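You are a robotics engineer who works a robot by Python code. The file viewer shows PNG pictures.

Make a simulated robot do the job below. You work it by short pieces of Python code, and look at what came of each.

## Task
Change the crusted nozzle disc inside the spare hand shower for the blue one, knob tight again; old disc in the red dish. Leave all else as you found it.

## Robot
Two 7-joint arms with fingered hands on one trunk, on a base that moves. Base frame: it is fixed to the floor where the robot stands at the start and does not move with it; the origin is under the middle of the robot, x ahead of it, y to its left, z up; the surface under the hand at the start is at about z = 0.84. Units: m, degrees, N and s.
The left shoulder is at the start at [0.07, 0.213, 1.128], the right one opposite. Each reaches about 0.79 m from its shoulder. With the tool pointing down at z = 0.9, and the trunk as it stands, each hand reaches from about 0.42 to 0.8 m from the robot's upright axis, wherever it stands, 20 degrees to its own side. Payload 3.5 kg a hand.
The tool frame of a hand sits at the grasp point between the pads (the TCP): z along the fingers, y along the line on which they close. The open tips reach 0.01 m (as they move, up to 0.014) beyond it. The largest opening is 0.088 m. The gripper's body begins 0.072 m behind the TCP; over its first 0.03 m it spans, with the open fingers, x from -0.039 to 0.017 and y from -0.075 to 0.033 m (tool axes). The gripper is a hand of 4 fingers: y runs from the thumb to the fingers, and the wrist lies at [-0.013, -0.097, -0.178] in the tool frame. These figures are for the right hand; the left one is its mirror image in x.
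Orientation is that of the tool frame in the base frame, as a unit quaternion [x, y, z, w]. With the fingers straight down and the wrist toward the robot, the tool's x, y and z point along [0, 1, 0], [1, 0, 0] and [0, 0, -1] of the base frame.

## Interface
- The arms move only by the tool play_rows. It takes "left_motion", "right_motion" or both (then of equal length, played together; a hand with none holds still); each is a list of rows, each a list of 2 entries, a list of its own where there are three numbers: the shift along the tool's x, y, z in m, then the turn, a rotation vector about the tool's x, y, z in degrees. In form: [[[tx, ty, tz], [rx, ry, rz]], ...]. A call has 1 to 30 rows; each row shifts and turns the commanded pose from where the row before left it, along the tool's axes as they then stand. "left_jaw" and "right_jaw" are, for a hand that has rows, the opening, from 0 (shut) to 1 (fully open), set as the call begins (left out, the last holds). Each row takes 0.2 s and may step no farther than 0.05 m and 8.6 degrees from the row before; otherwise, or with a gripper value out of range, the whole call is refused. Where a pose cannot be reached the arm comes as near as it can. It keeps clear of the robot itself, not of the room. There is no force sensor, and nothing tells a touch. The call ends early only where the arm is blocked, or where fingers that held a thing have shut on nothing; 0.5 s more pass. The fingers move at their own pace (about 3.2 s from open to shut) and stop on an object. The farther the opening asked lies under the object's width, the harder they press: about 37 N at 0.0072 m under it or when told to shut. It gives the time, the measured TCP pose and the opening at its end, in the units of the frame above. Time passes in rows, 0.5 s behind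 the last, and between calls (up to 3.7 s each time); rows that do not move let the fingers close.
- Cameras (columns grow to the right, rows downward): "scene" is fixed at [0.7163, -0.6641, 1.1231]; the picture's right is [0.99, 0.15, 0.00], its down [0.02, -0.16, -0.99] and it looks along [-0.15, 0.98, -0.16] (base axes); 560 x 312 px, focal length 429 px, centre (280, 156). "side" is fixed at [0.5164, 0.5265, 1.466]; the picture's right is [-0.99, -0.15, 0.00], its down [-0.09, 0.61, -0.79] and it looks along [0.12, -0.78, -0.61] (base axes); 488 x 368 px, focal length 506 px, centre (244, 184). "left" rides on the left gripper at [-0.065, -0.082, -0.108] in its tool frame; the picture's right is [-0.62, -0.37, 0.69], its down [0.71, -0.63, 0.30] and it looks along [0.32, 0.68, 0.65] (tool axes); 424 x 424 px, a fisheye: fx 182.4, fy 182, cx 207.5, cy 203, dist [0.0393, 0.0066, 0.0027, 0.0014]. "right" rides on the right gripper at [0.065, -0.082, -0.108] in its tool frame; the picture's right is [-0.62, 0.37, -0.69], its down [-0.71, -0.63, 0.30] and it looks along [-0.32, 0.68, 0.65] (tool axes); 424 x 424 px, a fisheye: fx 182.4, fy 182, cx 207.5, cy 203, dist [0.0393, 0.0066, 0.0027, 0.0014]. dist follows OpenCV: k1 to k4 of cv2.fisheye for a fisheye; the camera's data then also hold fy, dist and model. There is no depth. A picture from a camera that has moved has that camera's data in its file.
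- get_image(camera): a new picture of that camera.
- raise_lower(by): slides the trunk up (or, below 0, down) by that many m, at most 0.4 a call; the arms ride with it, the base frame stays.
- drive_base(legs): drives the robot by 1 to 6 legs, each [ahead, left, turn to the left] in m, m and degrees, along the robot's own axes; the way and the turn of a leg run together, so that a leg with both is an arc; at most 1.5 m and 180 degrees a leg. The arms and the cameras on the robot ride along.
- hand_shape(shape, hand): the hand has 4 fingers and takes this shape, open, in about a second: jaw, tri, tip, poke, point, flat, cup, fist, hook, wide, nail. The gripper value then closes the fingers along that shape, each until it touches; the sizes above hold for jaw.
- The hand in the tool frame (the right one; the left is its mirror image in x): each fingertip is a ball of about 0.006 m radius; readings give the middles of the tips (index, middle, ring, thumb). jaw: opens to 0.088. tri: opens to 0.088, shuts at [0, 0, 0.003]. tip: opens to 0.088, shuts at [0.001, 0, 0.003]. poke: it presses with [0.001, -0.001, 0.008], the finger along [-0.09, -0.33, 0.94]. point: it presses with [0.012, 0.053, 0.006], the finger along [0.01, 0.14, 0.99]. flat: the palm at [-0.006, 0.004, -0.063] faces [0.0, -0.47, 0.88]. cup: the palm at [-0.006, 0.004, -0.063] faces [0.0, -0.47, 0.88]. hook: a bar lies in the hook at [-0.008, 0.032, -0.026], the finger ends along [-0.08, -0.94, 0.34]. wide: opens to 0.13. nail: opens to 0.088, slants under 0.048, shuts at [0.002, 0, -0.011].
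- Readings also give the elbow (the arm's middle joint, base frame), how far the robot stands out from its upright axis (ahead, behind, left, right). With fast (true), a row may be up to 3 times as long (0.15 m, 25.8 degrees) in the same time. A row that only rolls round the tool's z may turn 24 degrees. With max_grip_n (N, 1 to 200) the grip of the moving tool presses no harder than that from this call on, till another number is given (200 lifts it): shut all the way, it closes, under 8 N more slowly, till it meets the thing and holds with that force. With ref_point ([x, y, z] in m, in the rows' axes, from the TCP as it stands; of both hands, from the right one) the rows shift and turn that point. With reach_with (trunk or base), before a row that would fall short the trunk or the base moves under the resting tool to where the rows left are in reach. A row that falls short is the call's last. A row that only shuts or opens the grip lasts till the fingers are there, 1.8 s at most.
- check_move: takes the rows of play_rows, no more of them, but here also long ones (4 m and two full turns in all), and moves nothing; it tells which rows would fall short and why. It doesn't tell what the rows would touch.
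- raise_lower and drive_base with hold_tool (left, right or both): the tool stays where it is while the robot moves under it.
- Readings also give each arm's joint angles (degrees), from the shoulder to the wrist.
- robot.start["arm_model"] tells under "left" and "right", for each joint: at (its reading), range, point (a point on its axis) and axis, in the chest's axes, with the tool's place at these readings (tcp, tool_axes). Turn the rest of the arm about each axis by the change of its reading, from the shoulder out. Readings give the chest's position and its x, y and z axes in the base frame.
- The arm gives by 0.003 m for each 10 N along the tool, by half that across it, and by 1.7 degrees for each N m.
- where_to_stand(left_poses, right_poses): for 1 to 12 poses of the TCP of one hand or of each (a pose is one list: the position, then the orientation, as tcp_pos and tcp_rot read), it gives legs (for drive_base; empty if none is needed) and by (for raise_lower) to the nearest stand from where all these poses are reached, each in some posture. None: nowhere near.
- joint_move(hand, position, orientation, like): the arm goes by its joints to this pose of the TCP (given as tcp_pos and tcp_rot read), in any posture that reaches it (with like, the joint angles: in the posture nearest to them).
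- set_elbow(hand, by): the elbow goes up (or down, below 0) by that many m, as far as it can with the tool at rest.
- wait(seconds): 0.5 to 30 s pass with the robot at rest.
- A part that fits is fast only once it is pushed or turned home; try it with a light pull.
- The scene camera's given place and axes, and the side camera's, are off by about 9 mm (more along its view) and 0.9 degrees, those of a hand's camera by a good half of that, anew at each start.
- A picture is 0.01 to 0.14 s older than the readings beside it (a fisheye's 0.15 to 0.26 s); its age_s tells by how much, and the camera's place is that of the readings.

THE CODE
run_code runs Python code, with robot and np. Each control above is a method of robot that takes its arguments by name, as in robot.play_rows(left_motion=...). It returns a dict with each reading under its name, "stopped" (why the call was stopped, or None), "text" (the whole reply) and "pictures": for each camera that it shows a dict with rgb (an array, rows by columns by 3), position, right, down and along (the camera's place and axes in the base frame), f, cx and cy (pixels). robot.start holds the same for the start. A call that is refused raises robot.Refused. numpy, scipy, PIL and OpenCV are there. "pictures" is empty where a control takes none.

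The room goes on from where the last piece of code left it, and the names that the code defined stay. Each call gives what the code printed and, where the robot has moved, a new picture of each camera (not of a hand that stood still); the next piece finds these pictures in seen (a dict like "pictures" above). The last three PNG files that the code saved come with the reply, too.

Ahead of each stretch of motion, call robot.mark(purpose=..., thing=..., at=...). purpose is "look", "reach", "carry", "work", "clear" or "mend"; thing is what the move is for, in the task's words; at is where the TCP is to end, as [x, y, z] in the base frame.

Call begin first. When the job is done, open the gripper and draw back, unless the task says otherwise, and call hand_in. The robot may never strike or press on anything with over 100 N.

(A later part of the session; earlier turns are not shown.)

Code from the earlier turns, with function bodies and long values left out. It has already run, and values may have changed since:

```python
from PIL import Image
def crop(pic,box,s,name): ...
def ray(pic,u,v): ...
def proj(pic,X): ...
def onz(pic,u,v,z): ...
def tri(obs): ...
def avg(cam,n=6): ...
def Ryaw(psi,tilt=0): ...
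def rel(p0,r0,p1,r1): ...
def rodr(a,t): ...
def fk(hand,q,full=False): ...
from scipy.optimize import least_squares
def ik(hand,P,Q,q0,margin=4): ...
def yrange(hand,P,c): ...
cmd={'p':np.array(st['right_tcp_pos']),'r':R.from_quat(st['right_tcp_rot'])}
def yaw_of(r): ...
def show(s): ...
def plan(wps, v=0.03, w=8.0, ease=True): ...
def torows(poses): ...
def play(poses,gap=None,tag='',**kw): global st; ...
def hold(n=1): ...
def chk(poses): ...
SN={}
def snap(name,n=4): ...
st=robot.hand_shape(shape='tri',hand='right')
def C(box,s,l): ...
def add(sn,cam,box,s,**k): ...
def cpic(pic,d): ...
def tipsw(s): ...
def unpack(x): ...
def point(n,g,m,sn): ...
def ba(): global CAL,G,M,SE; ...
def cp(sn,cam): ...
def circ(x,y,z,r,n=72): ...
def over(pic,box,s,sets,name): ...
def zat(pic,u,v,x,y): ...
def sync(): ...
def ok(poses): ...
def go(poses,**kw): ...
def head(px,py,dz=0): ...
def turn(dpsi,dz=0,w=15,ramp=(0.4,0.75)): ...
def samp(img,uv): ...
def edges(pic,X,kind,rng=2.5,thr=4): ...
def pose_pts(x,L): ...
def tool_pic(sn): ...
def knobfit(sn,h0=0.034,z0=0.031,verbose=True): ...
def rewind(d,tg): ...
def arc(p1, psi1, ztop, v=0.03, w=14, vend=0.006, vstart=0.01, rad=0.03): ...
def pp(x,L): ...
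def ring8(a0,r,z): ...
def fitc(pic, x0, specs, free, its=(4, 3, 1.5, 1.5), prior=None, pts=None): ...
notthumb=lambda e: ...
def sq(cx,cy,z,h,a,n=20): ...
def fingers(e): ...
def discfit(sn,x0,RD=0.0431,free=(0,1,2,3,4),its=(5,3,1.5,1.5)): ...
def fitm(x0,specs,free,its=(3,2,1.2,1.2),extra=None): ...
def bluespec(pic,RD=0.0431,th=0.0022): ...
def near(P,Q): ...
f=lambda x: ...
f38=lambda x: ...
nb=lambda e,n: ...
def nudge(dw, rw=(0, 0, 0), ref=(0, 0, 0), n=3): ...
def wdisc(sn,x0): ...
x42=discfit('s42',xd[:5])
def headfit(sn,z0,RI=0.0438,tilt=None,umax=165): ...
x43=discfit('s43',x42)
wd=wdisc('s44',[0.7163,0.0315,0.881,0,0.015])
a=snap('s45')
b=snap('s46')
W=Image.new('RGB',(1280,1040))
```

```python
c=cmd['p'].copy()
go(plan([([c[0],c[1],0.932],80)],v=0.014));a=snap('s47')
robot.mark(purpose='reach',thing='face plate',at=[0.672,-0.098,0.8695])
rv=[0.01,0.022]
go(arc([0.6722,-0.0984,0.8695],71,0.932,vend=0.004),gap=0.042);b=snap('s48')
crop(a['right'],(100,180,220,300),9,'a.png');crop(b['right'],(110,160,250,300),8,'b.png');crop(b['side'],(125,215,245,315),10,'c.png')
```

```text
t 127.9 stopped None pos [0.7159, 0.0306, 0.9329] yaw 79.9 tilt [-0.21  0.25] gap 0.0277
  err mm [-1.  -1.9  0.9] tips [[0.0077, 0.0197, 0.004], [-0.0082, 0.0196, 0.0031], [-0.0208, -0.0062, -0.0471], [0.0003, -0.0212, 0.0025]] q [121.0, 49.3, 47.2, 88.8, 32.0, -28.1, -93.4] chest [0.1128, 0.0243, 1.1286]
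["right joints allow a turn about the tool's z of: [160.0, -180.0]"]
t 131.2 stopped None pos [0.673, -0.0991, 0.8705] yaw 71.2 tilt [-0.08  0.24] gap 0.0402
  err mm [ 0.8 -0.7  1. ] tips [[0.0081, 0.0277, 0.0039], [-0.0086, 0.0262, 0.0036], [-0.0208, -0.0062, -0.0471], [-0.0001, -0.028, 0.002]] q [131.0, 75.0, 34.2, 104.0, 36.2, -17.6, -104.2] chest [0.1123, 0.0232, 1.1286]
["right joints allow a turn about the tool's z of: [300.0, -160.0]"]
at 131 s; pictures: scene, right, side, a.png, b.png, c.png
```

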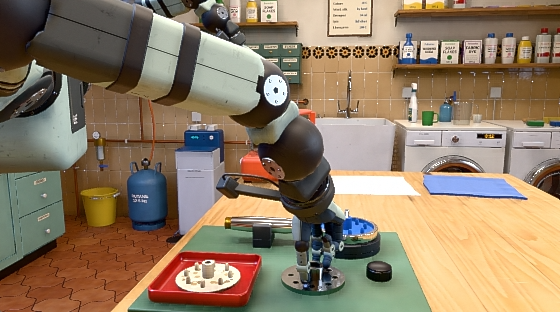

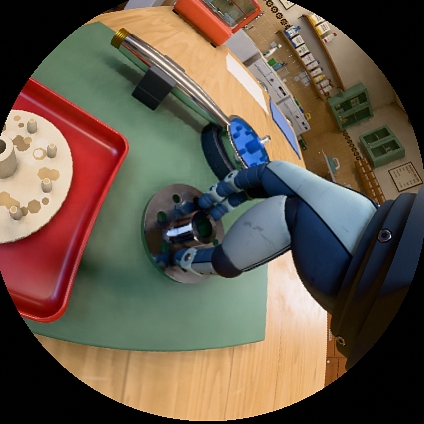

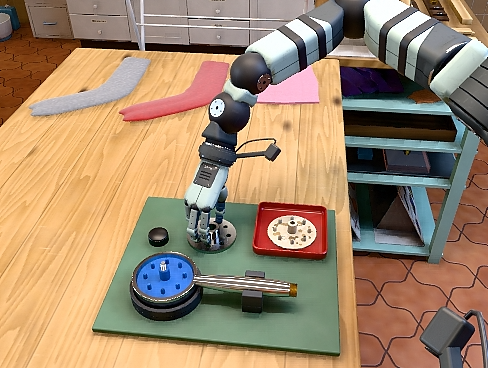

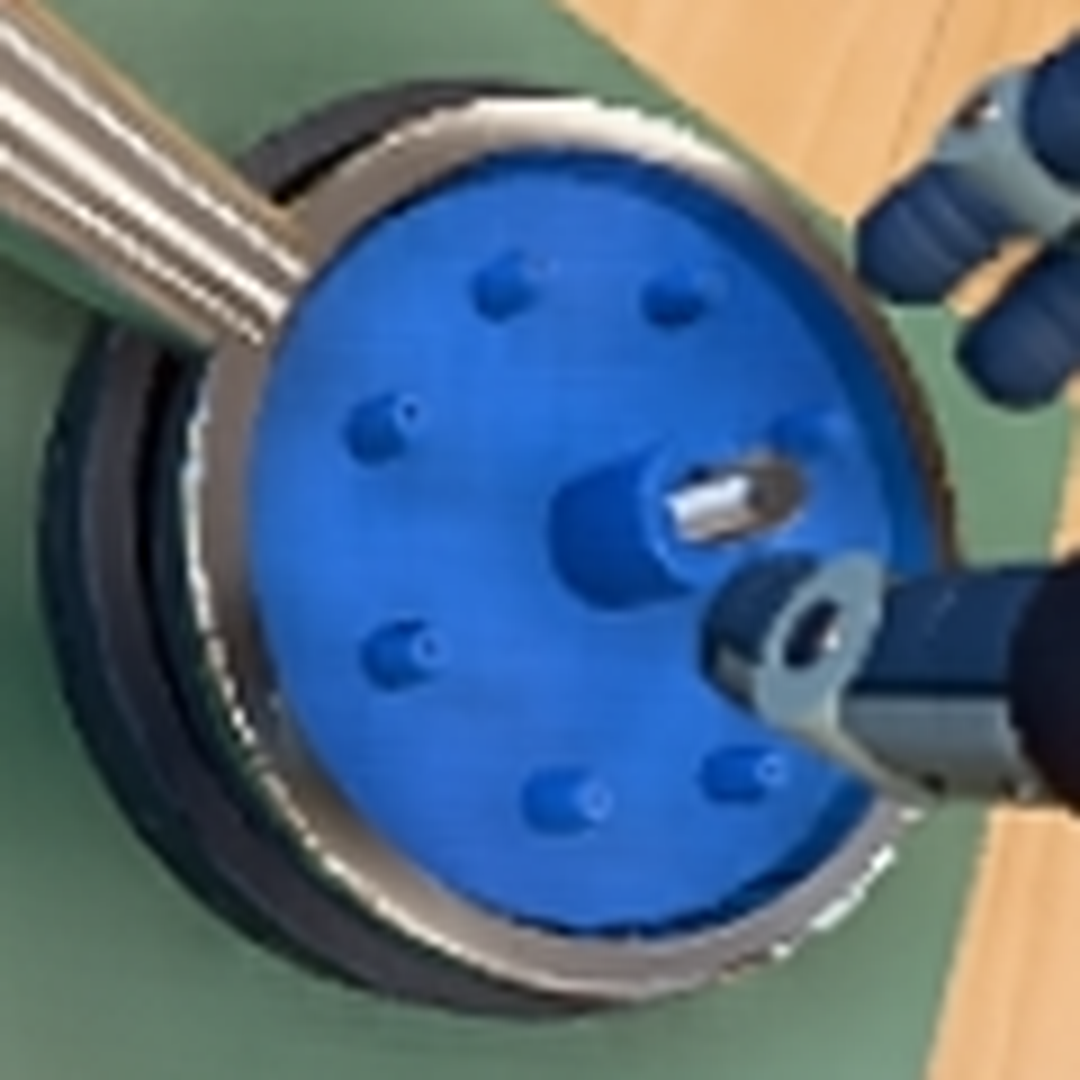

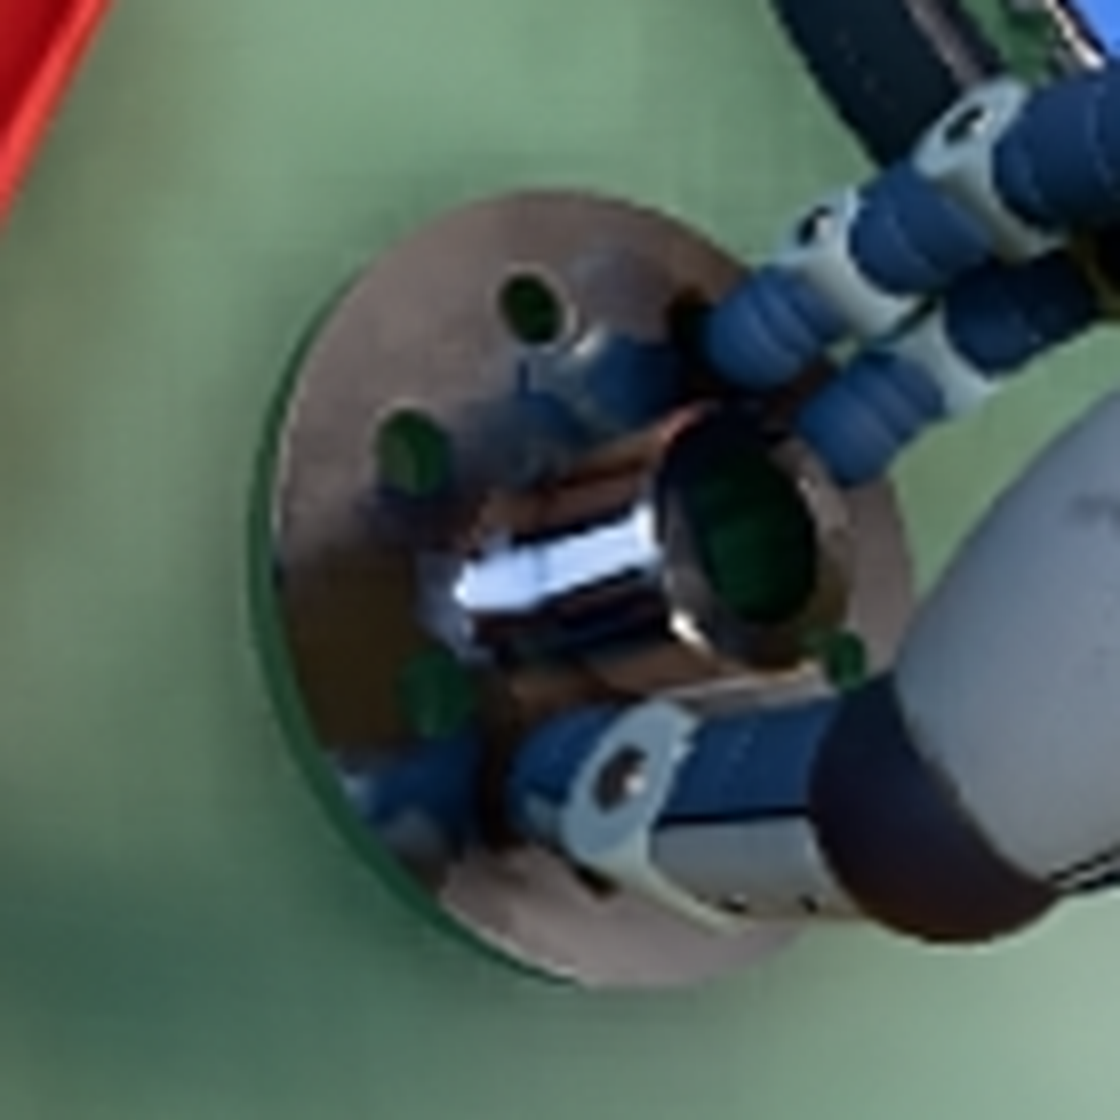

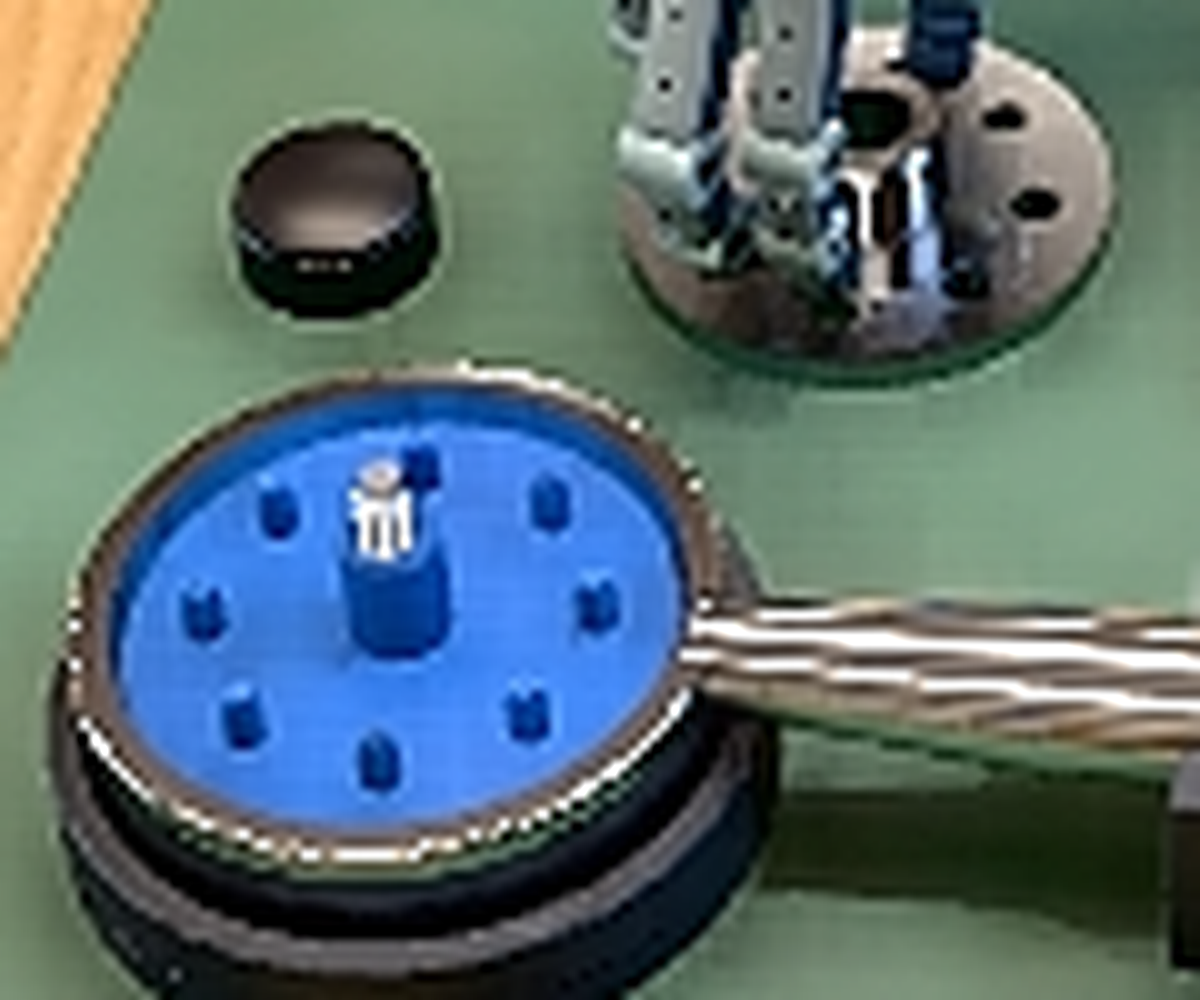

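```python
def ringfit(pic,Q,x0,z=0,free=(0,1,2,3,4,5),extra=None):
    Q=np.array(Q);x=np.array(x0,float);free=list(free)
    f0=lambda x:np.r_[near(proj(pic,pp(x,ring8(x[5],0.030,z))),Q).ravel(),extra(x) if extra else []]
    def f(y):
        w=x.copy();w[free]=y;return f0(w)
    x[5]=min(range(0,45,2),key=lambda a:np.abs(f0(np.r_[x[:5],a])).sum())
    s=least_squares(f,x[free],x_scale='jac');x[free]=s.x
    print('ring',(x[:3]*1000).round(1),np.degrees(x[3:5]).round(1),'ang %.1f'%x[5],'rms',np.sqrt((s.fun**2).mean()).round(2));return x
p47=tool_pic('s47')
n47=ringfit(p47,C((100,180),9,[(542,268),(410,411),(430,649),(594,799),(769,770)]),[0,0,0.052,0.01,0.015,0],z=-0.010,extra=lambda x:(proj(p47,pp(x,np.array([[0,0,-0.0318]])))-np.array(C((100,180),9,[(778,491)]))).ravel()*0.5)
n47b=ringfit(p47,C((100,180),9,[(542,268),(410,411),(430,649),(594,799),(769,770)]),[0,0,0.052,0.01,0.015,0],z=-0.010,free=(0,1,2,5))
nw=ringfit(cp('s48','side'),C((125,215),10,[(279,515),(204,617),(244,722),(379,764),(529,716),(598,607),(551,506),(421,467)]),[0.716,0.031,0.885,0,0.015,0],free=(0,1,5))
def platespec(pic,x=None):
    im=pic['rgb'].astype(float)
    return (pic,lambda x:pp(x,circ(0,0,0,0.0436,160)),'any',lambda e,n:((e[:,1]<200)&(e[:,0]<201)&(n[:,0]>-0.5))|((e[:,1]>277)&(n[:,0]>-0.2)&(e[:,0]<208)))
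def platefit(sn,holes,x0):
    pic=tool_pic(sn);x=ringfit(pic,holes,x0,free=(0,1,2,5));Q=np.array(holes)
    x=fitm(x,[platespec(pic)],range(6),its=(2,1.2,1.2),extra=lambda x:2*near(proj(pic,pp(x,ring8(x[5],0.030,0))),Q))
    print(sn,'plate',(x[:3]*1000).round(1),np.degrees(x[3:5]).round(1),'ang %.1f'%x[5]);return x
p48=platefit('s48',C((110,160),8,[(531,310),(413,451),(438,694),(846,660)]),[0,0,0.014,0,0,0])
p30=platefit('s30',C((110,150),6,[(421,299),(317,387),(311,560),(419,699)]),[0,0,0.014,0,0,0])
```

```text
ring [ 0.3 -1.8 49.1] [0.  1.1] ang 24.9 rms 0.16
ring [ 0.3 -2.  49.1] [0.6 0.9] ang 25.1 rms 0.18
ring [716.   32.6 885. ] [0.  0.9] ang 10.0 rms 0.13
ring [ 1.  -0.5 10.4] [0. 0.] ang 24.5 rms 0.12
   n [42] med 0.1
s48 plate [ 0.5  0.1 11.5] [ 0.1 -0.6] ang 24.6
ring [-0.1 -2.3 10.9] [0. 0.] ang 33.5 rms 0.17
   n [43] med 0.12
s30 plate [-0.9 -1.1 13. ] [ 0.3 -0.5] ang 33.7
at 131 s; pictures: none, as the robot has not moved
```

```python
go(hold(1),gap=0,max_grip_n=12);snap('s49')
assert st['right_finger_gap']>0.015
robot.mark(purpose='carry',thing='face plate back onto the shower head',at=[0.7166,0.0312,0.898])
rv=[0.02,0.008]
go(arc([0.7166,0.0312,0.923],80,0.948,vstart=0.005,vend=0.002));a=snap('s50')
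crop(a['right'],(100,170,240,310),8,'a.png');crop(a['scene'],(310,185,390,250),13,'b.png');crop(a['side'],(125,230,205,315),13,'c.png')
```

```text
t 133.1 stopped None pos [0.6728, -0.0992, 0.8704] yaw 71.2 tilt [-0.08  0.24] gap 0.019
  err mm [ 0.6 -0.8  0.9] tips [[0.0078, 0.0156, 0.0043], [-0.0079, 0.0153, 0.0028], [-0.0205, -0.0061, -0.0509], [-0.0005, -0.0182, 0.0033]] q [131.0, 75.0, 34.2, 104.1, 36.2, -17.6, -104.2] chest [0.1123, 0.0232, 1.1286]
["right joints allow a turn about the tool's z of: [300.0, -160.0]"]
t 136.2 stopped None pos [0.717, 0.0303, 0.9237] yaw 79.8 tilt [-0.24 -0.09] gap 0.019
  err mm [ 0.4 -0.9  0.7] tips [[0.0081, 0.0148, 0.0031], [-0.0079, 0.0153, 0.0028], [-0.0217, -0.0049, -0.0546], [-0.0005, -0.0171, 0.0023]] q [120.5, 49.1, 45.9, 89.2, 30.4, -27.2, -93.1] chest [0.1119, 0.0237, 1.1291]
["right joints allow a turn about the tool's z of: [160.0, -180.0]"]
at 136 s; pictures: scene, right, side, a.png, b.png, c.png
```

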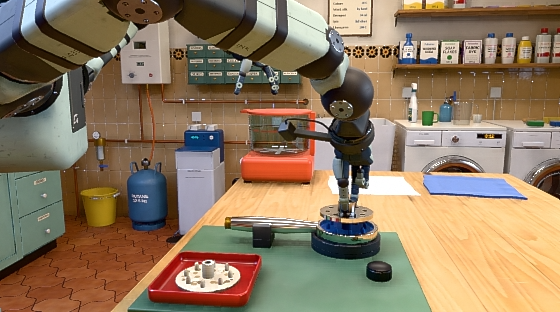

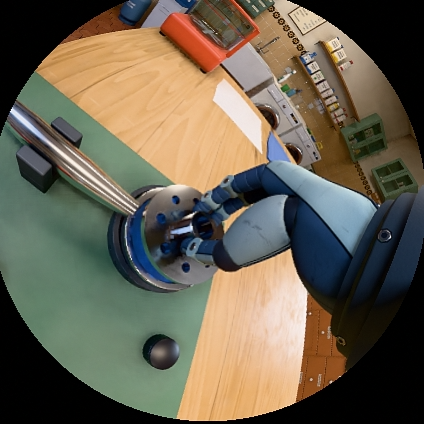

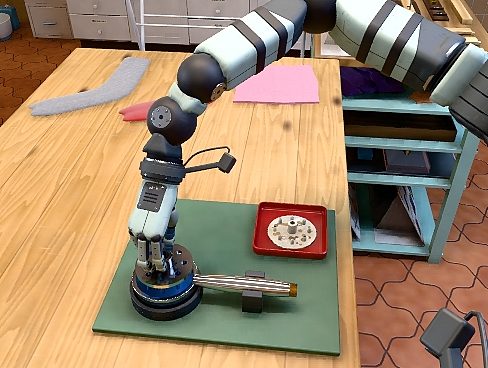

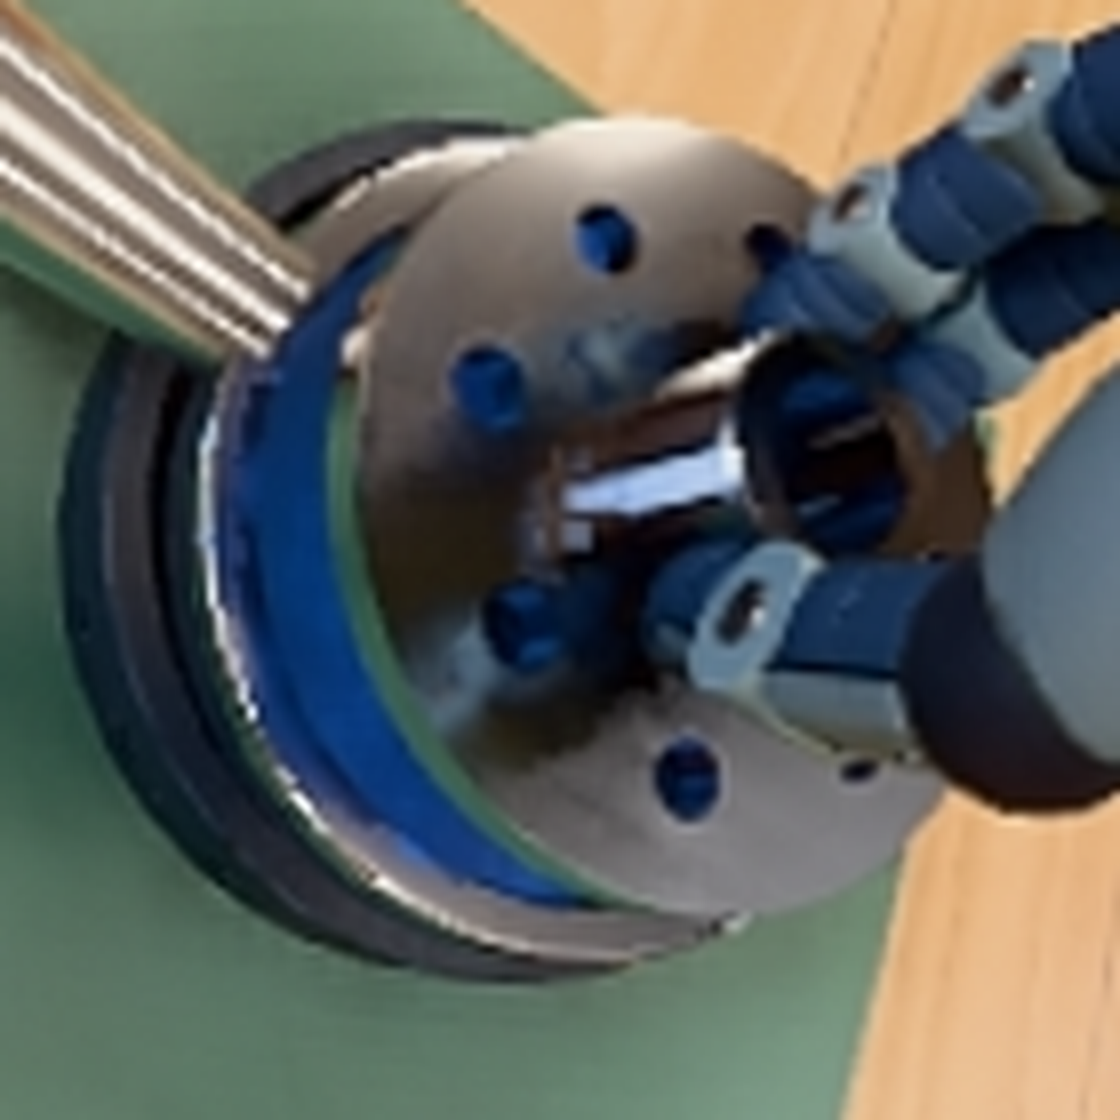

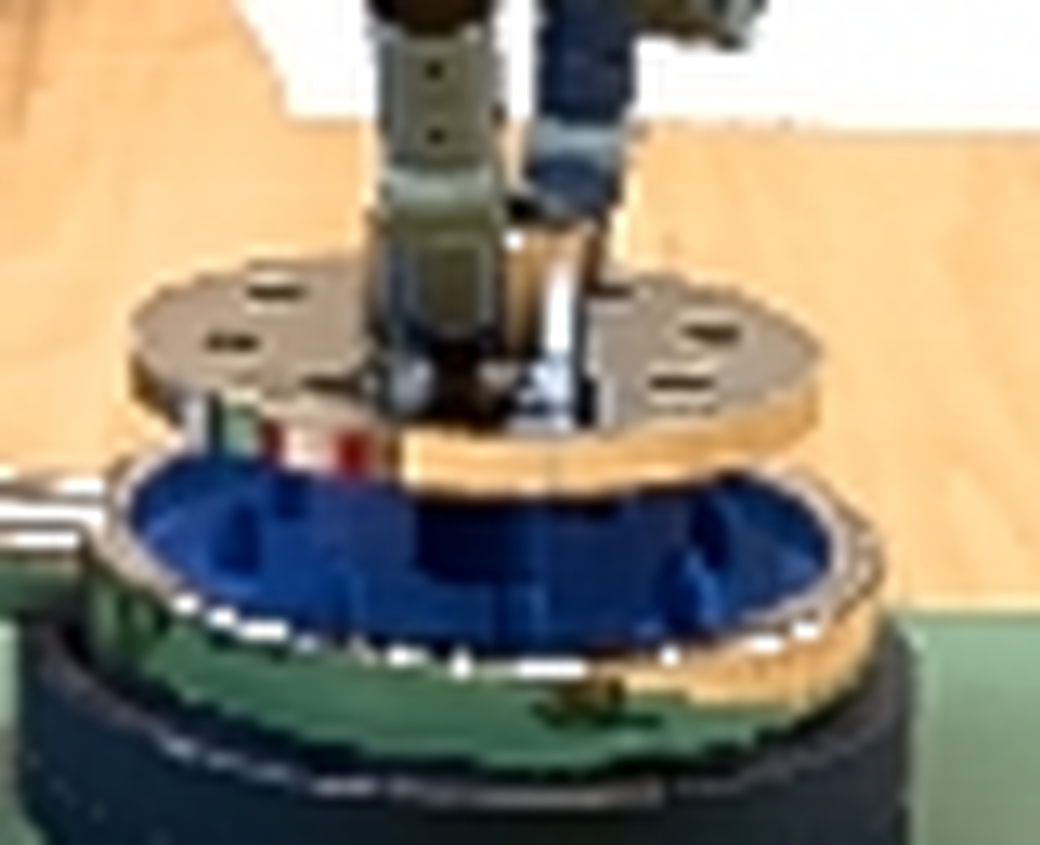

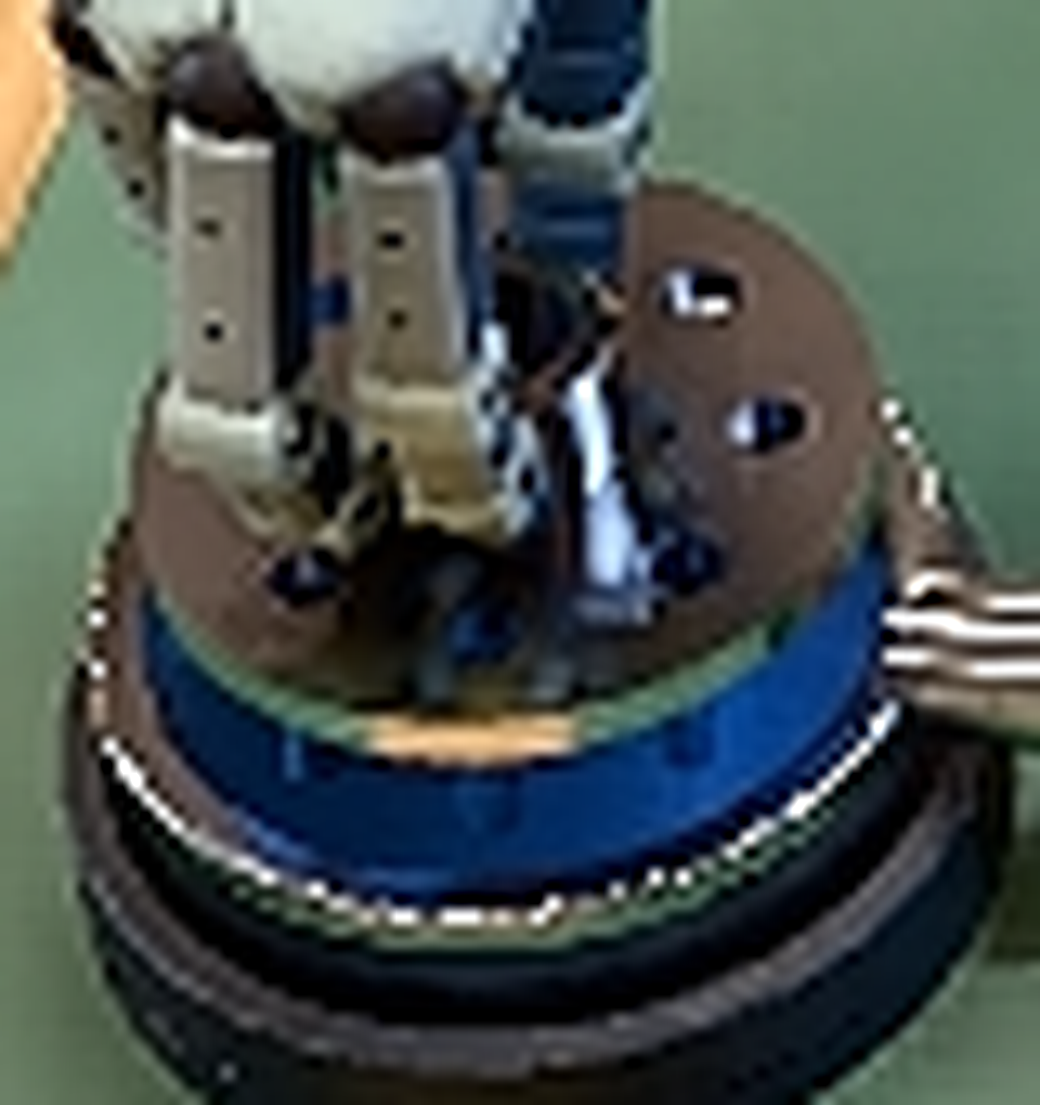

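```python
p50=platefit('s50',C((100,170),8,[(606,239),(489,387),(525,625),(686,779)]),[0,0,0.012,0,0,0])
def cradle(sn,z0):
    pic=tool_pic(sn);im=pic['rgb'].astype(float);gr=im[...,1]-im[...,0];g=im.mean(2)
    mk=lambda e,n:(samp(gr,e+2.5*n)>15)&(samp(g,e-1.5*n)<50)&(n[:,0]<-0.35)
    mk2=lambda e,n:(samp(gr,e+2.5*n)>15)&(samp(g,e-1*n)<80)&(np.abs(n[:,0]-0.0)<0.3)&(n@[-0.97,0.25]<0)
    t=-(Ryaw(SN[sn]['cmd']['psi']).inv()*SN[sn]['cmd']['r']).as_rotvec()[:2]
    x=fitm([0.001,0.001,z0,*t],[(pic,lambda x:pp(x,circ(0,0,0,0.0555,200)),'out+',mk),(pic,lambda x:pp(x,circ(0,0,-0.02,0.0555,200)),'out+',mk2)],[0,1,2],its=(5,3,2,1.2,1.2))
    print(sn,'cradle',(x[:3]*1000).round(2));return x
c47=cradle('s47',0.08);c50=cradle('s50',0.071);c28=cradle('s28',0.049);c26=cradle('s26',0.083)
print('check 26->28',((c28-c26)[:3]*1000).round(1),' groove:',np.round(np.array([-0.9,-0.4,14.2])-[-2.9,-0.7,48.6],1))
print('disc surface in tool now',((n47[:3]+c50[:3]-c47[:3])*1000).round(1))
Sc,Sd=cp('s50','scene'),cp('s50','side')
Qc=np.array(C((310,185),13,[(275,292),(232,343),(337,385),(683,383),(713,333)]));Qd=np.array(C((125,230),13,[(701,293),(767,426),(681,565),(304,577)]))
pw=ringfit(Sd,Qd,[0.716,0.031,0.911,0,0,0],extra=lambda x:near(proj(Sc,pp(x,ring8(x[5],0.03,0))),Qc).ravel())
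Qn=np.array(C((310,185),13,[(238,540),(712,540),(290,492),(678,598)]))
Qn2=np.array(C((125,215),10,[(279,515),(204,617),(244,722),(379,764),(529,716),(598,607),(551,506),(421,467)]))
nw=ringfit(cp('s48','side'),Qn2,[0.716,0.031,0.885,0,0.015,0],extra=lambda x:near(proj(Sc,pp(x,ring8(x[5],0.03,0))),Qn).ravel(),free=(0,1,2,5))
print(tri([(cp('s36','scene'),347.3,209.9),(cp('s48','side'),125+38.0,215+47.7)]))
over(tool_pic('s50'),(100,170,240,310),8,[pp(c50,circ(0,0,0,0.0555)),pp(c50,circ(0,0,-0.02,0.0555)),pp(p50,circ(0,0,0,0.0436)),pp(np.r_[n47[:3]+c50[:3]-c47[:3],0.01,0.015],circ(0,0,-0.005,0.0445))],'a.png')
over(tool_pic('s47'),(100,170,240,310),8,[pp(c47,circ(0,0,0,0.0555)),pp(c47,circ(0,0,-0.02,0.0555)),pp(n47,circ(0,0,0,0.0431)),pp(np.r_[n47[:3],0.01,0.015],circ(0,0,-0.005,0.0445))],'b.png')
```

```text
ring [ 0.6 -1.2 10.2] [0. 0.] ang 23.1 rms 0.3
   n [41] med 0.08
s50 plate [ 0.3 -0.8 11.3] [ 1.1 -0.6] ang 23.8
   n [50, 15] med 0.1
s47 cradle [ 2.09 -0.47 78.09]
   n [47, 13] med 0.1
s50 cradle [ 2.04  0.73 68.58]
   n [49, 3] med 0.1
s28 cradle [ 2.56 -1.11 47.17]
   n [48, 15] med 0.1
s26 cradle [ 0.53 -1.88 80.14]
check 26->28 [  2.    0.8 -33. ]  groove: [  2.    0.3 -34.4]
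disc surface in tool now [ 0.3 -0.6 39.6]
ring [715.4  30.7 911.8] [-0.9 -0.1] ang 11.3 rms 0.14
ring [716.3  32.2 884.5] [0.  0.9] ang 9.9 rms 0.17
(array([0.71676482, 0.03115483, 0.91332514]), [np.float64(0.0), np.float64(0.0)])
at 136 s; pictures: a.png, b.png
```

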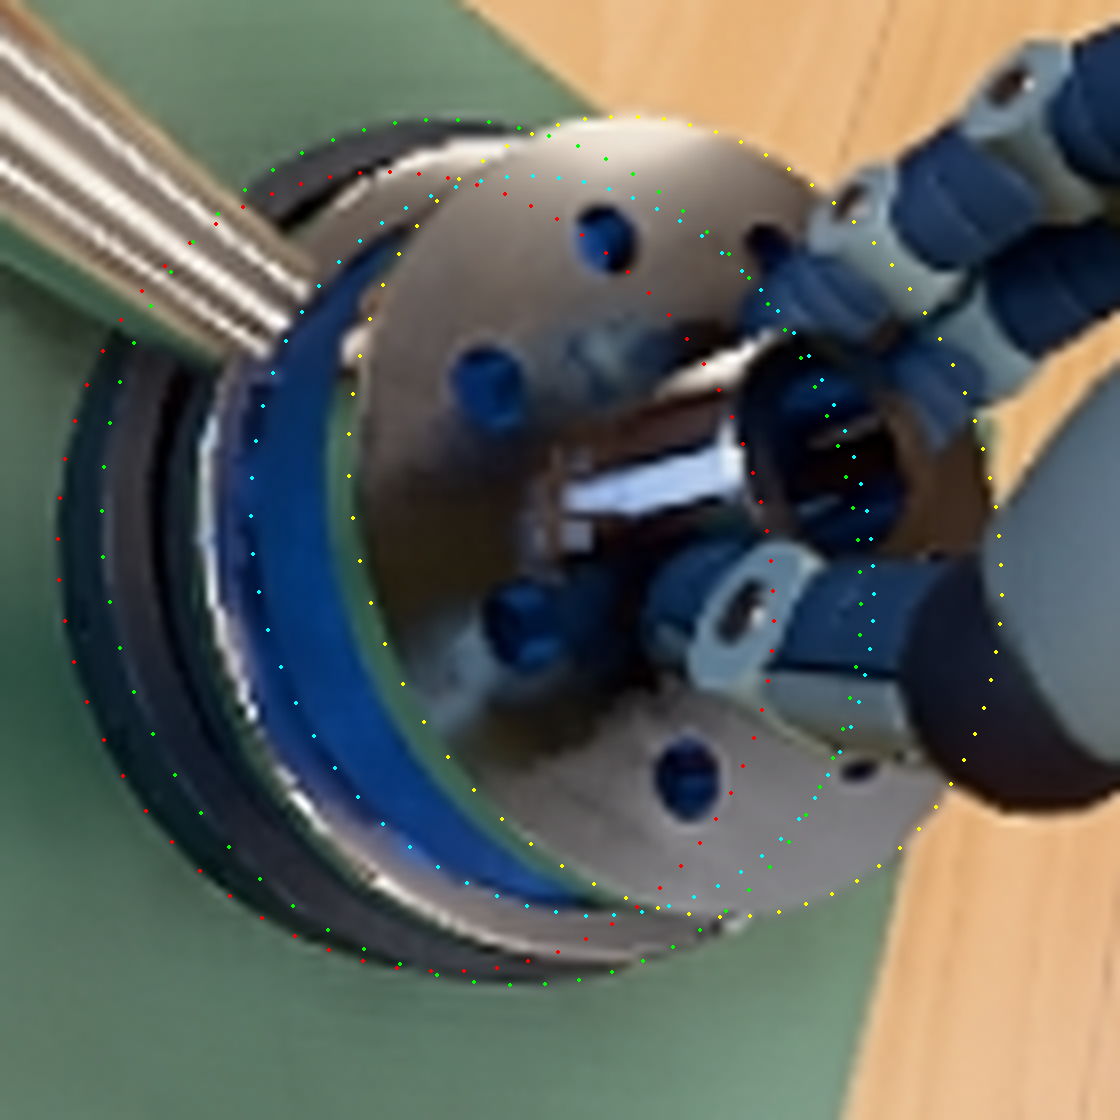

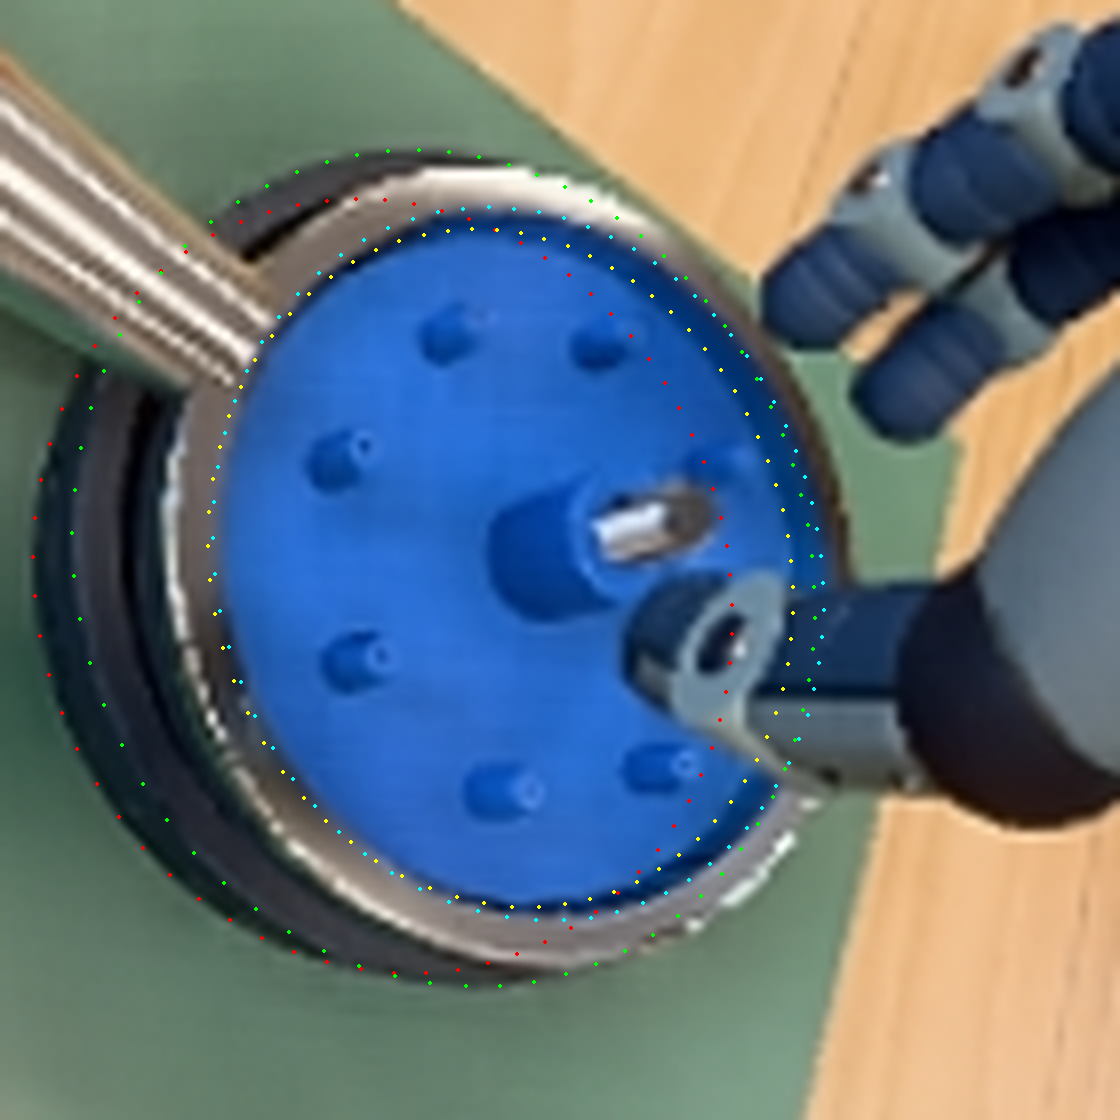

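```python
ps=nudge([0.0007,0.0007,-0.002],(0.6,1.0,-1.3),p50[:3],n=2)
p,y,r=ps[-1];ps+=[(p+[0,0,-0.0025*k],y,r) for k in range(1,5)]
go(ps);a=snap('s51')
crop(a['right'],(100,170,240,310),8,'a.png');crop(a['scene'],(310,185,390,250),13,'b.png');crop(a['side'],(125,230,205,315),13,'c.png')
```

```text
t 137.9 stopped None pos [0.7167, 0.0339, 0.9127] yaw 78.6 tilt [-0.95  0.9 ] gap 0.0187
  err mm [-0.8  2.1  1.7] tips [[0.0078, 0.0155, 0.0045], [-0.0079, 0.0153, 0.0028], [-0.0217, -0.0049, -0.0546], [0.0007, -0.0169, 0.0021]] q [118.3, 49.2, 46.1, 88.5, 28.6, -26.6, -92.2] chest [0.1119, 0.0237, 1.1291]
["right joints allow a turn about the tool's z of: [160.0, -180.0]"]
at 138 s; pictures: scene, right, side, a.png, b.png, c.png
```

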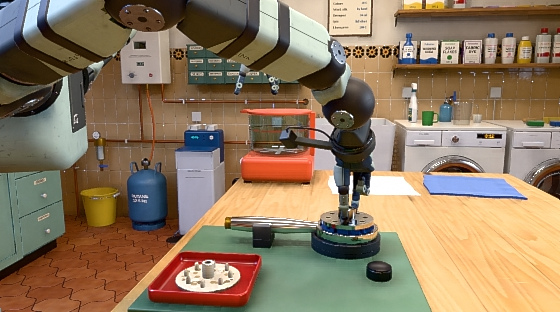

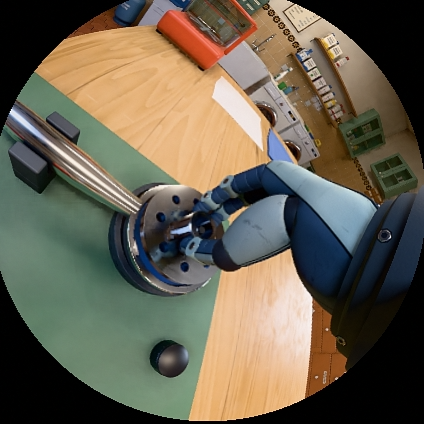

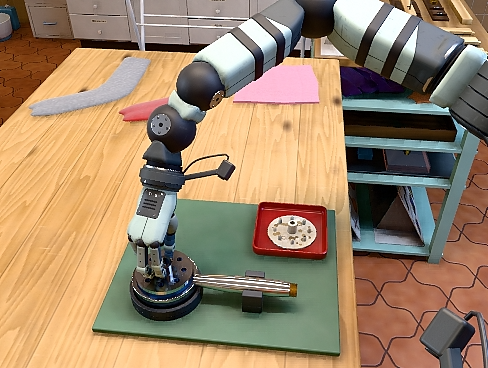

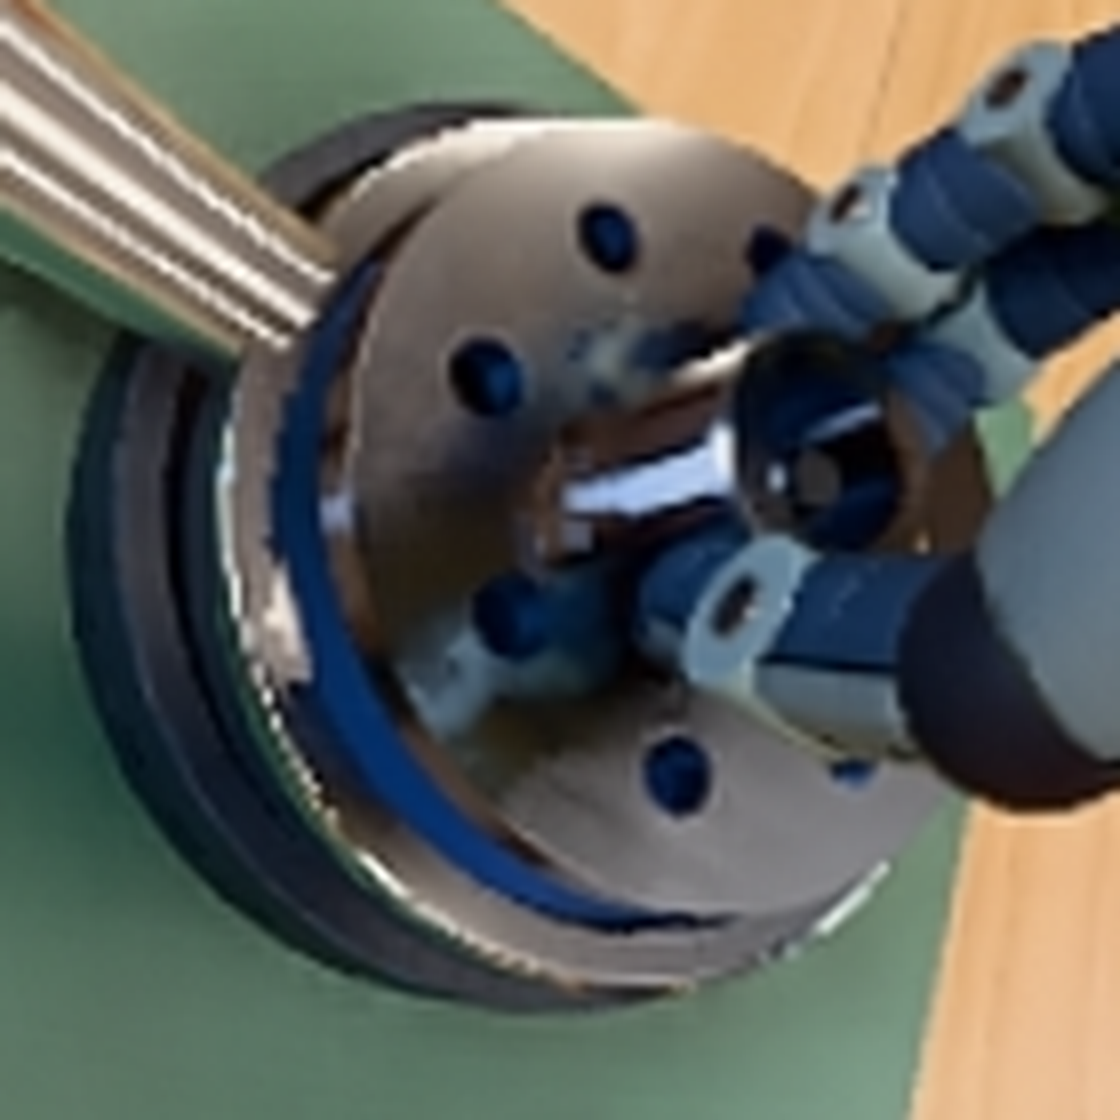

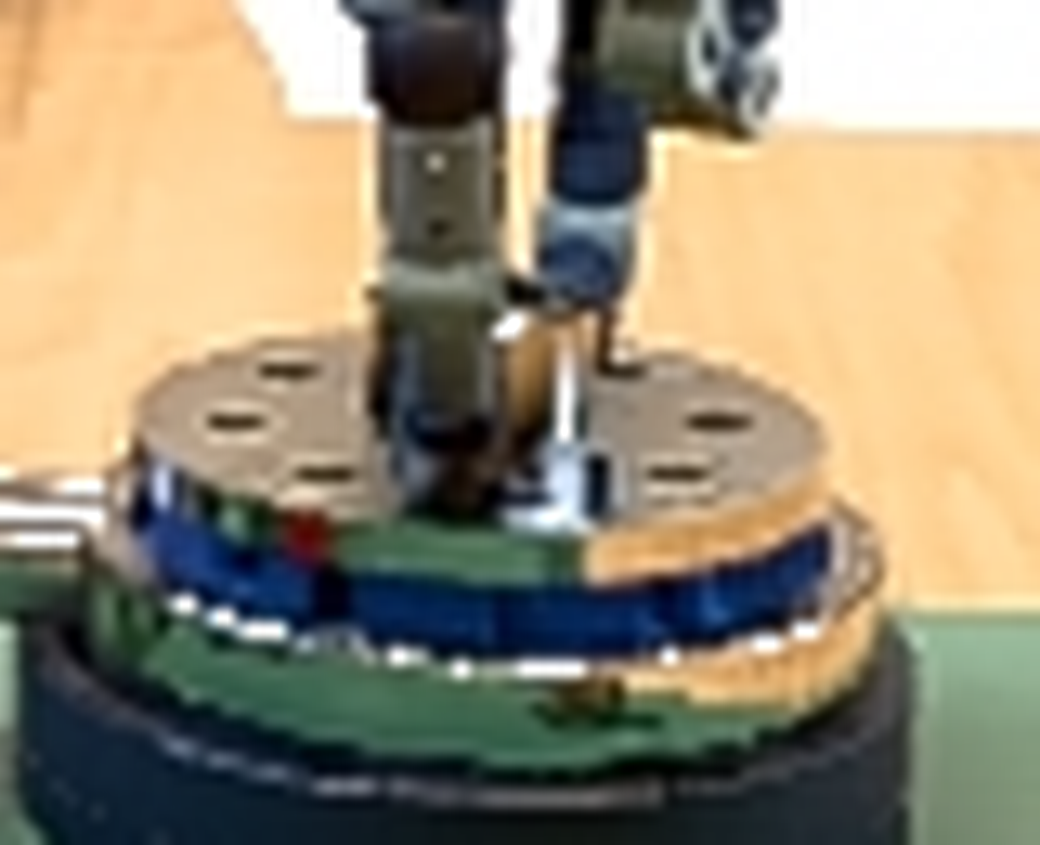

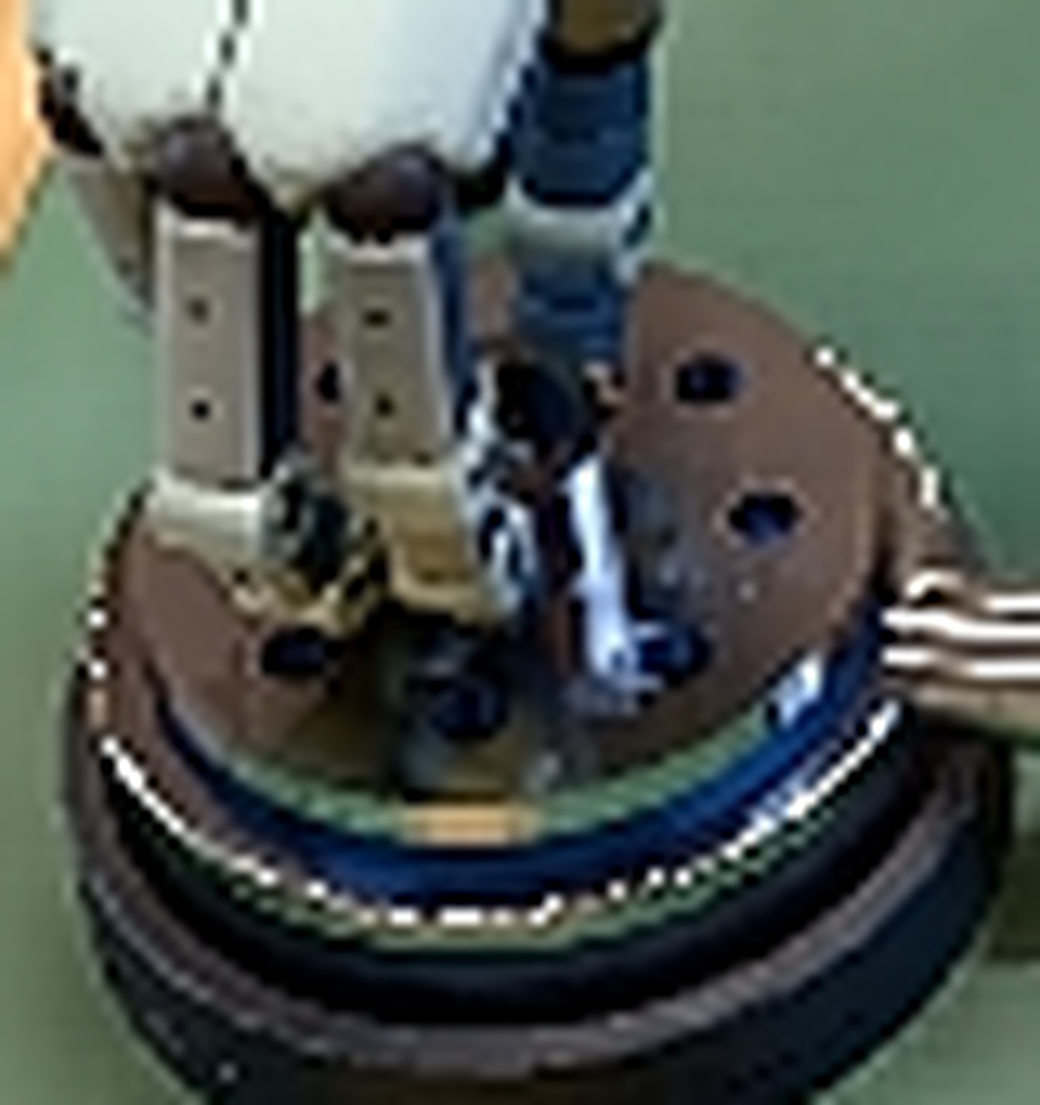

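```python
p51=platefit('s51',C((100,170),8,[(607,237),(486,377),(510,616),(676,775)]),[0,0,0.012,0,0,0])
Sc,Sd=cp('s51','scene'),cp('s51','side')
Qc=np.array(C((310,185),13,[(287,371),(235,422),(326,474),(679,474),(719,422)]));Qd=np.array(C((125,230),13,[(708,379),(763,516),(672,654),(297,652)]))
pw=ringfit(Sd,Qd,[0.716,0.031,0.900,0,0,0],extra=lambda x:near(proj(Sc,pp(x,ring8(x[5],0.03,0))),Qc).ravel())
W=Image.new('RGB',(1120,1120))
for i,s in enumerate(['s50','s51']):W.paste(Image.fromarray(np.clip(SN[s]['scene']['rgb'][...,2]*2.0,0,255).astype(np.uint8)).crop((310,202,390,242)).resize((1120,560),Image.LANCZOS),(0,560*i))
W.save('a.png')
```

```text
ring [ 1.1 -1.5 10.5] [0. 0.] ang 24.8 rms 0.23
   n [40] med 0.14
s51 plate [ 0.6 -1.1 11.1] [ 1.2 -2. ] ang 25.9
ring [716.   32.7 900.1] [-0.5  0.1] ang 8.4 rms 0.14
at 138 s; pictures: a.png
```

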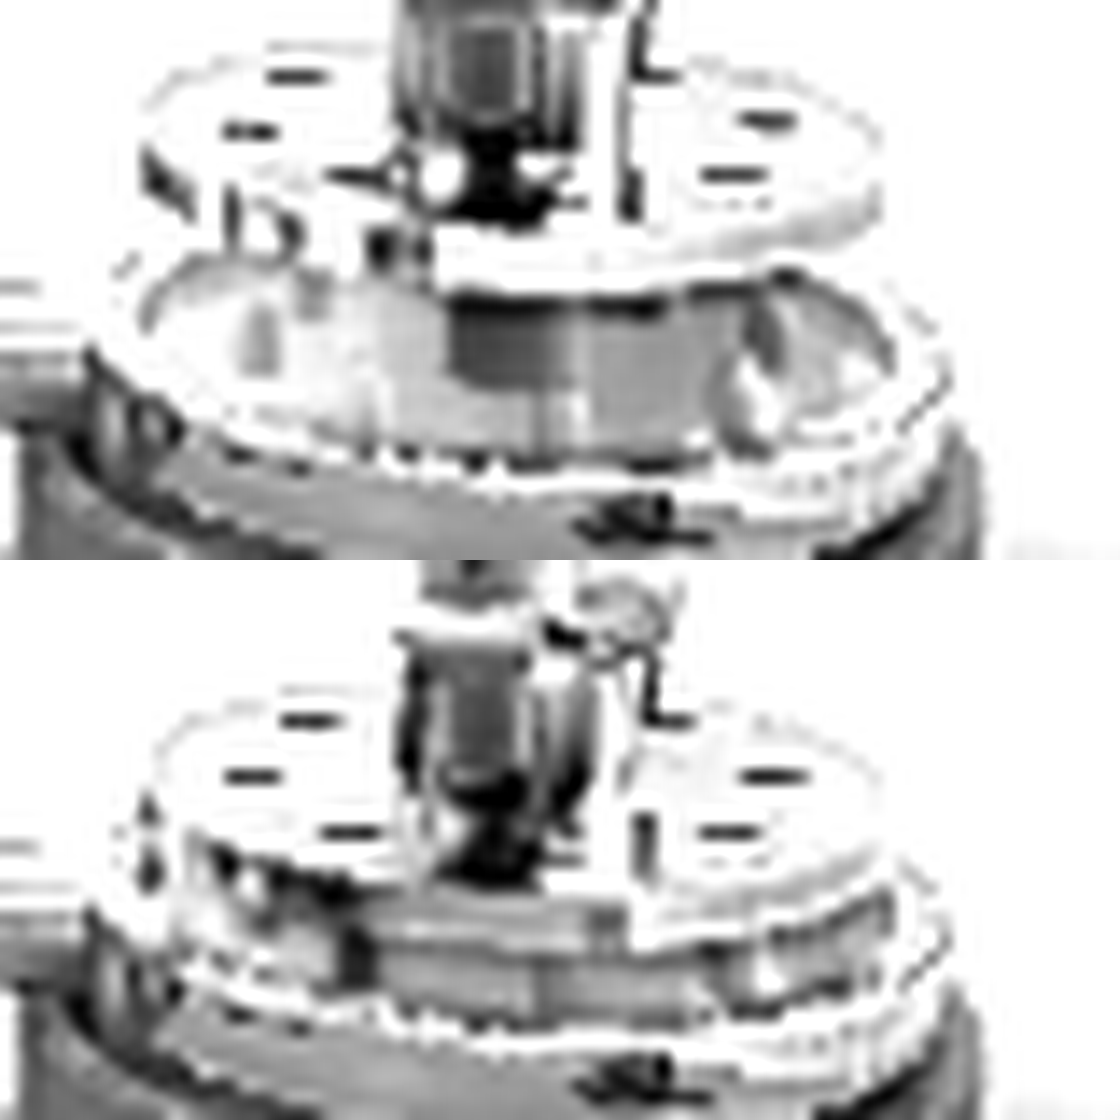

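```python
ps=nudge([0.0002,-0.0006,-0.001],(0,0.6,1.4),p51[:3],n=1)
p,y,r=ps[-1];ps+=[(p+[0,0,-0.0132*k/6],y,r) for k in range(1,7)]
go(ps);a=snap('s52')
crop(a['right'],(110,160,250,300),8,'a.png');crop(a['side'],(125,230,205,315),13,'c.png')
W=Image.new('RGB',(1280,520))
for i,s in enumerate(['s28','s52']):W.paste(Image.fromarray(SN[s]['scene']['rgb']).crop((310,185,390,250)).resize((640,520),Image.LANCZOS),(640*(i%2),520*(i//2)))
W.save('b.png')
```

```text
t 139.5 stopped None pos [0.7182, 0.0311, 0.8996] yaw 80.1 tilt [-1.88  0.85] gap 0.0185
  err mm [ 0.4 -0.1  2.8] tips [[0.0072, 0.0149, 0.0042], [-0.0079, 0.0153, 0.0028], [-0.0217, -0.0049, -0.0546], [0.001, -0.0166, 0.0016]] q [116.3, 48.5, 45.5, 86.6, 27.1, -28.4, -93.5] chest [0.1118, 0.0237, 1.1291]
["right joints allow a turn about the tool's z of: [160.0, -180.0]"]
at 140 s; pictures: scene, right, side, a.png, c.png, b.png
```

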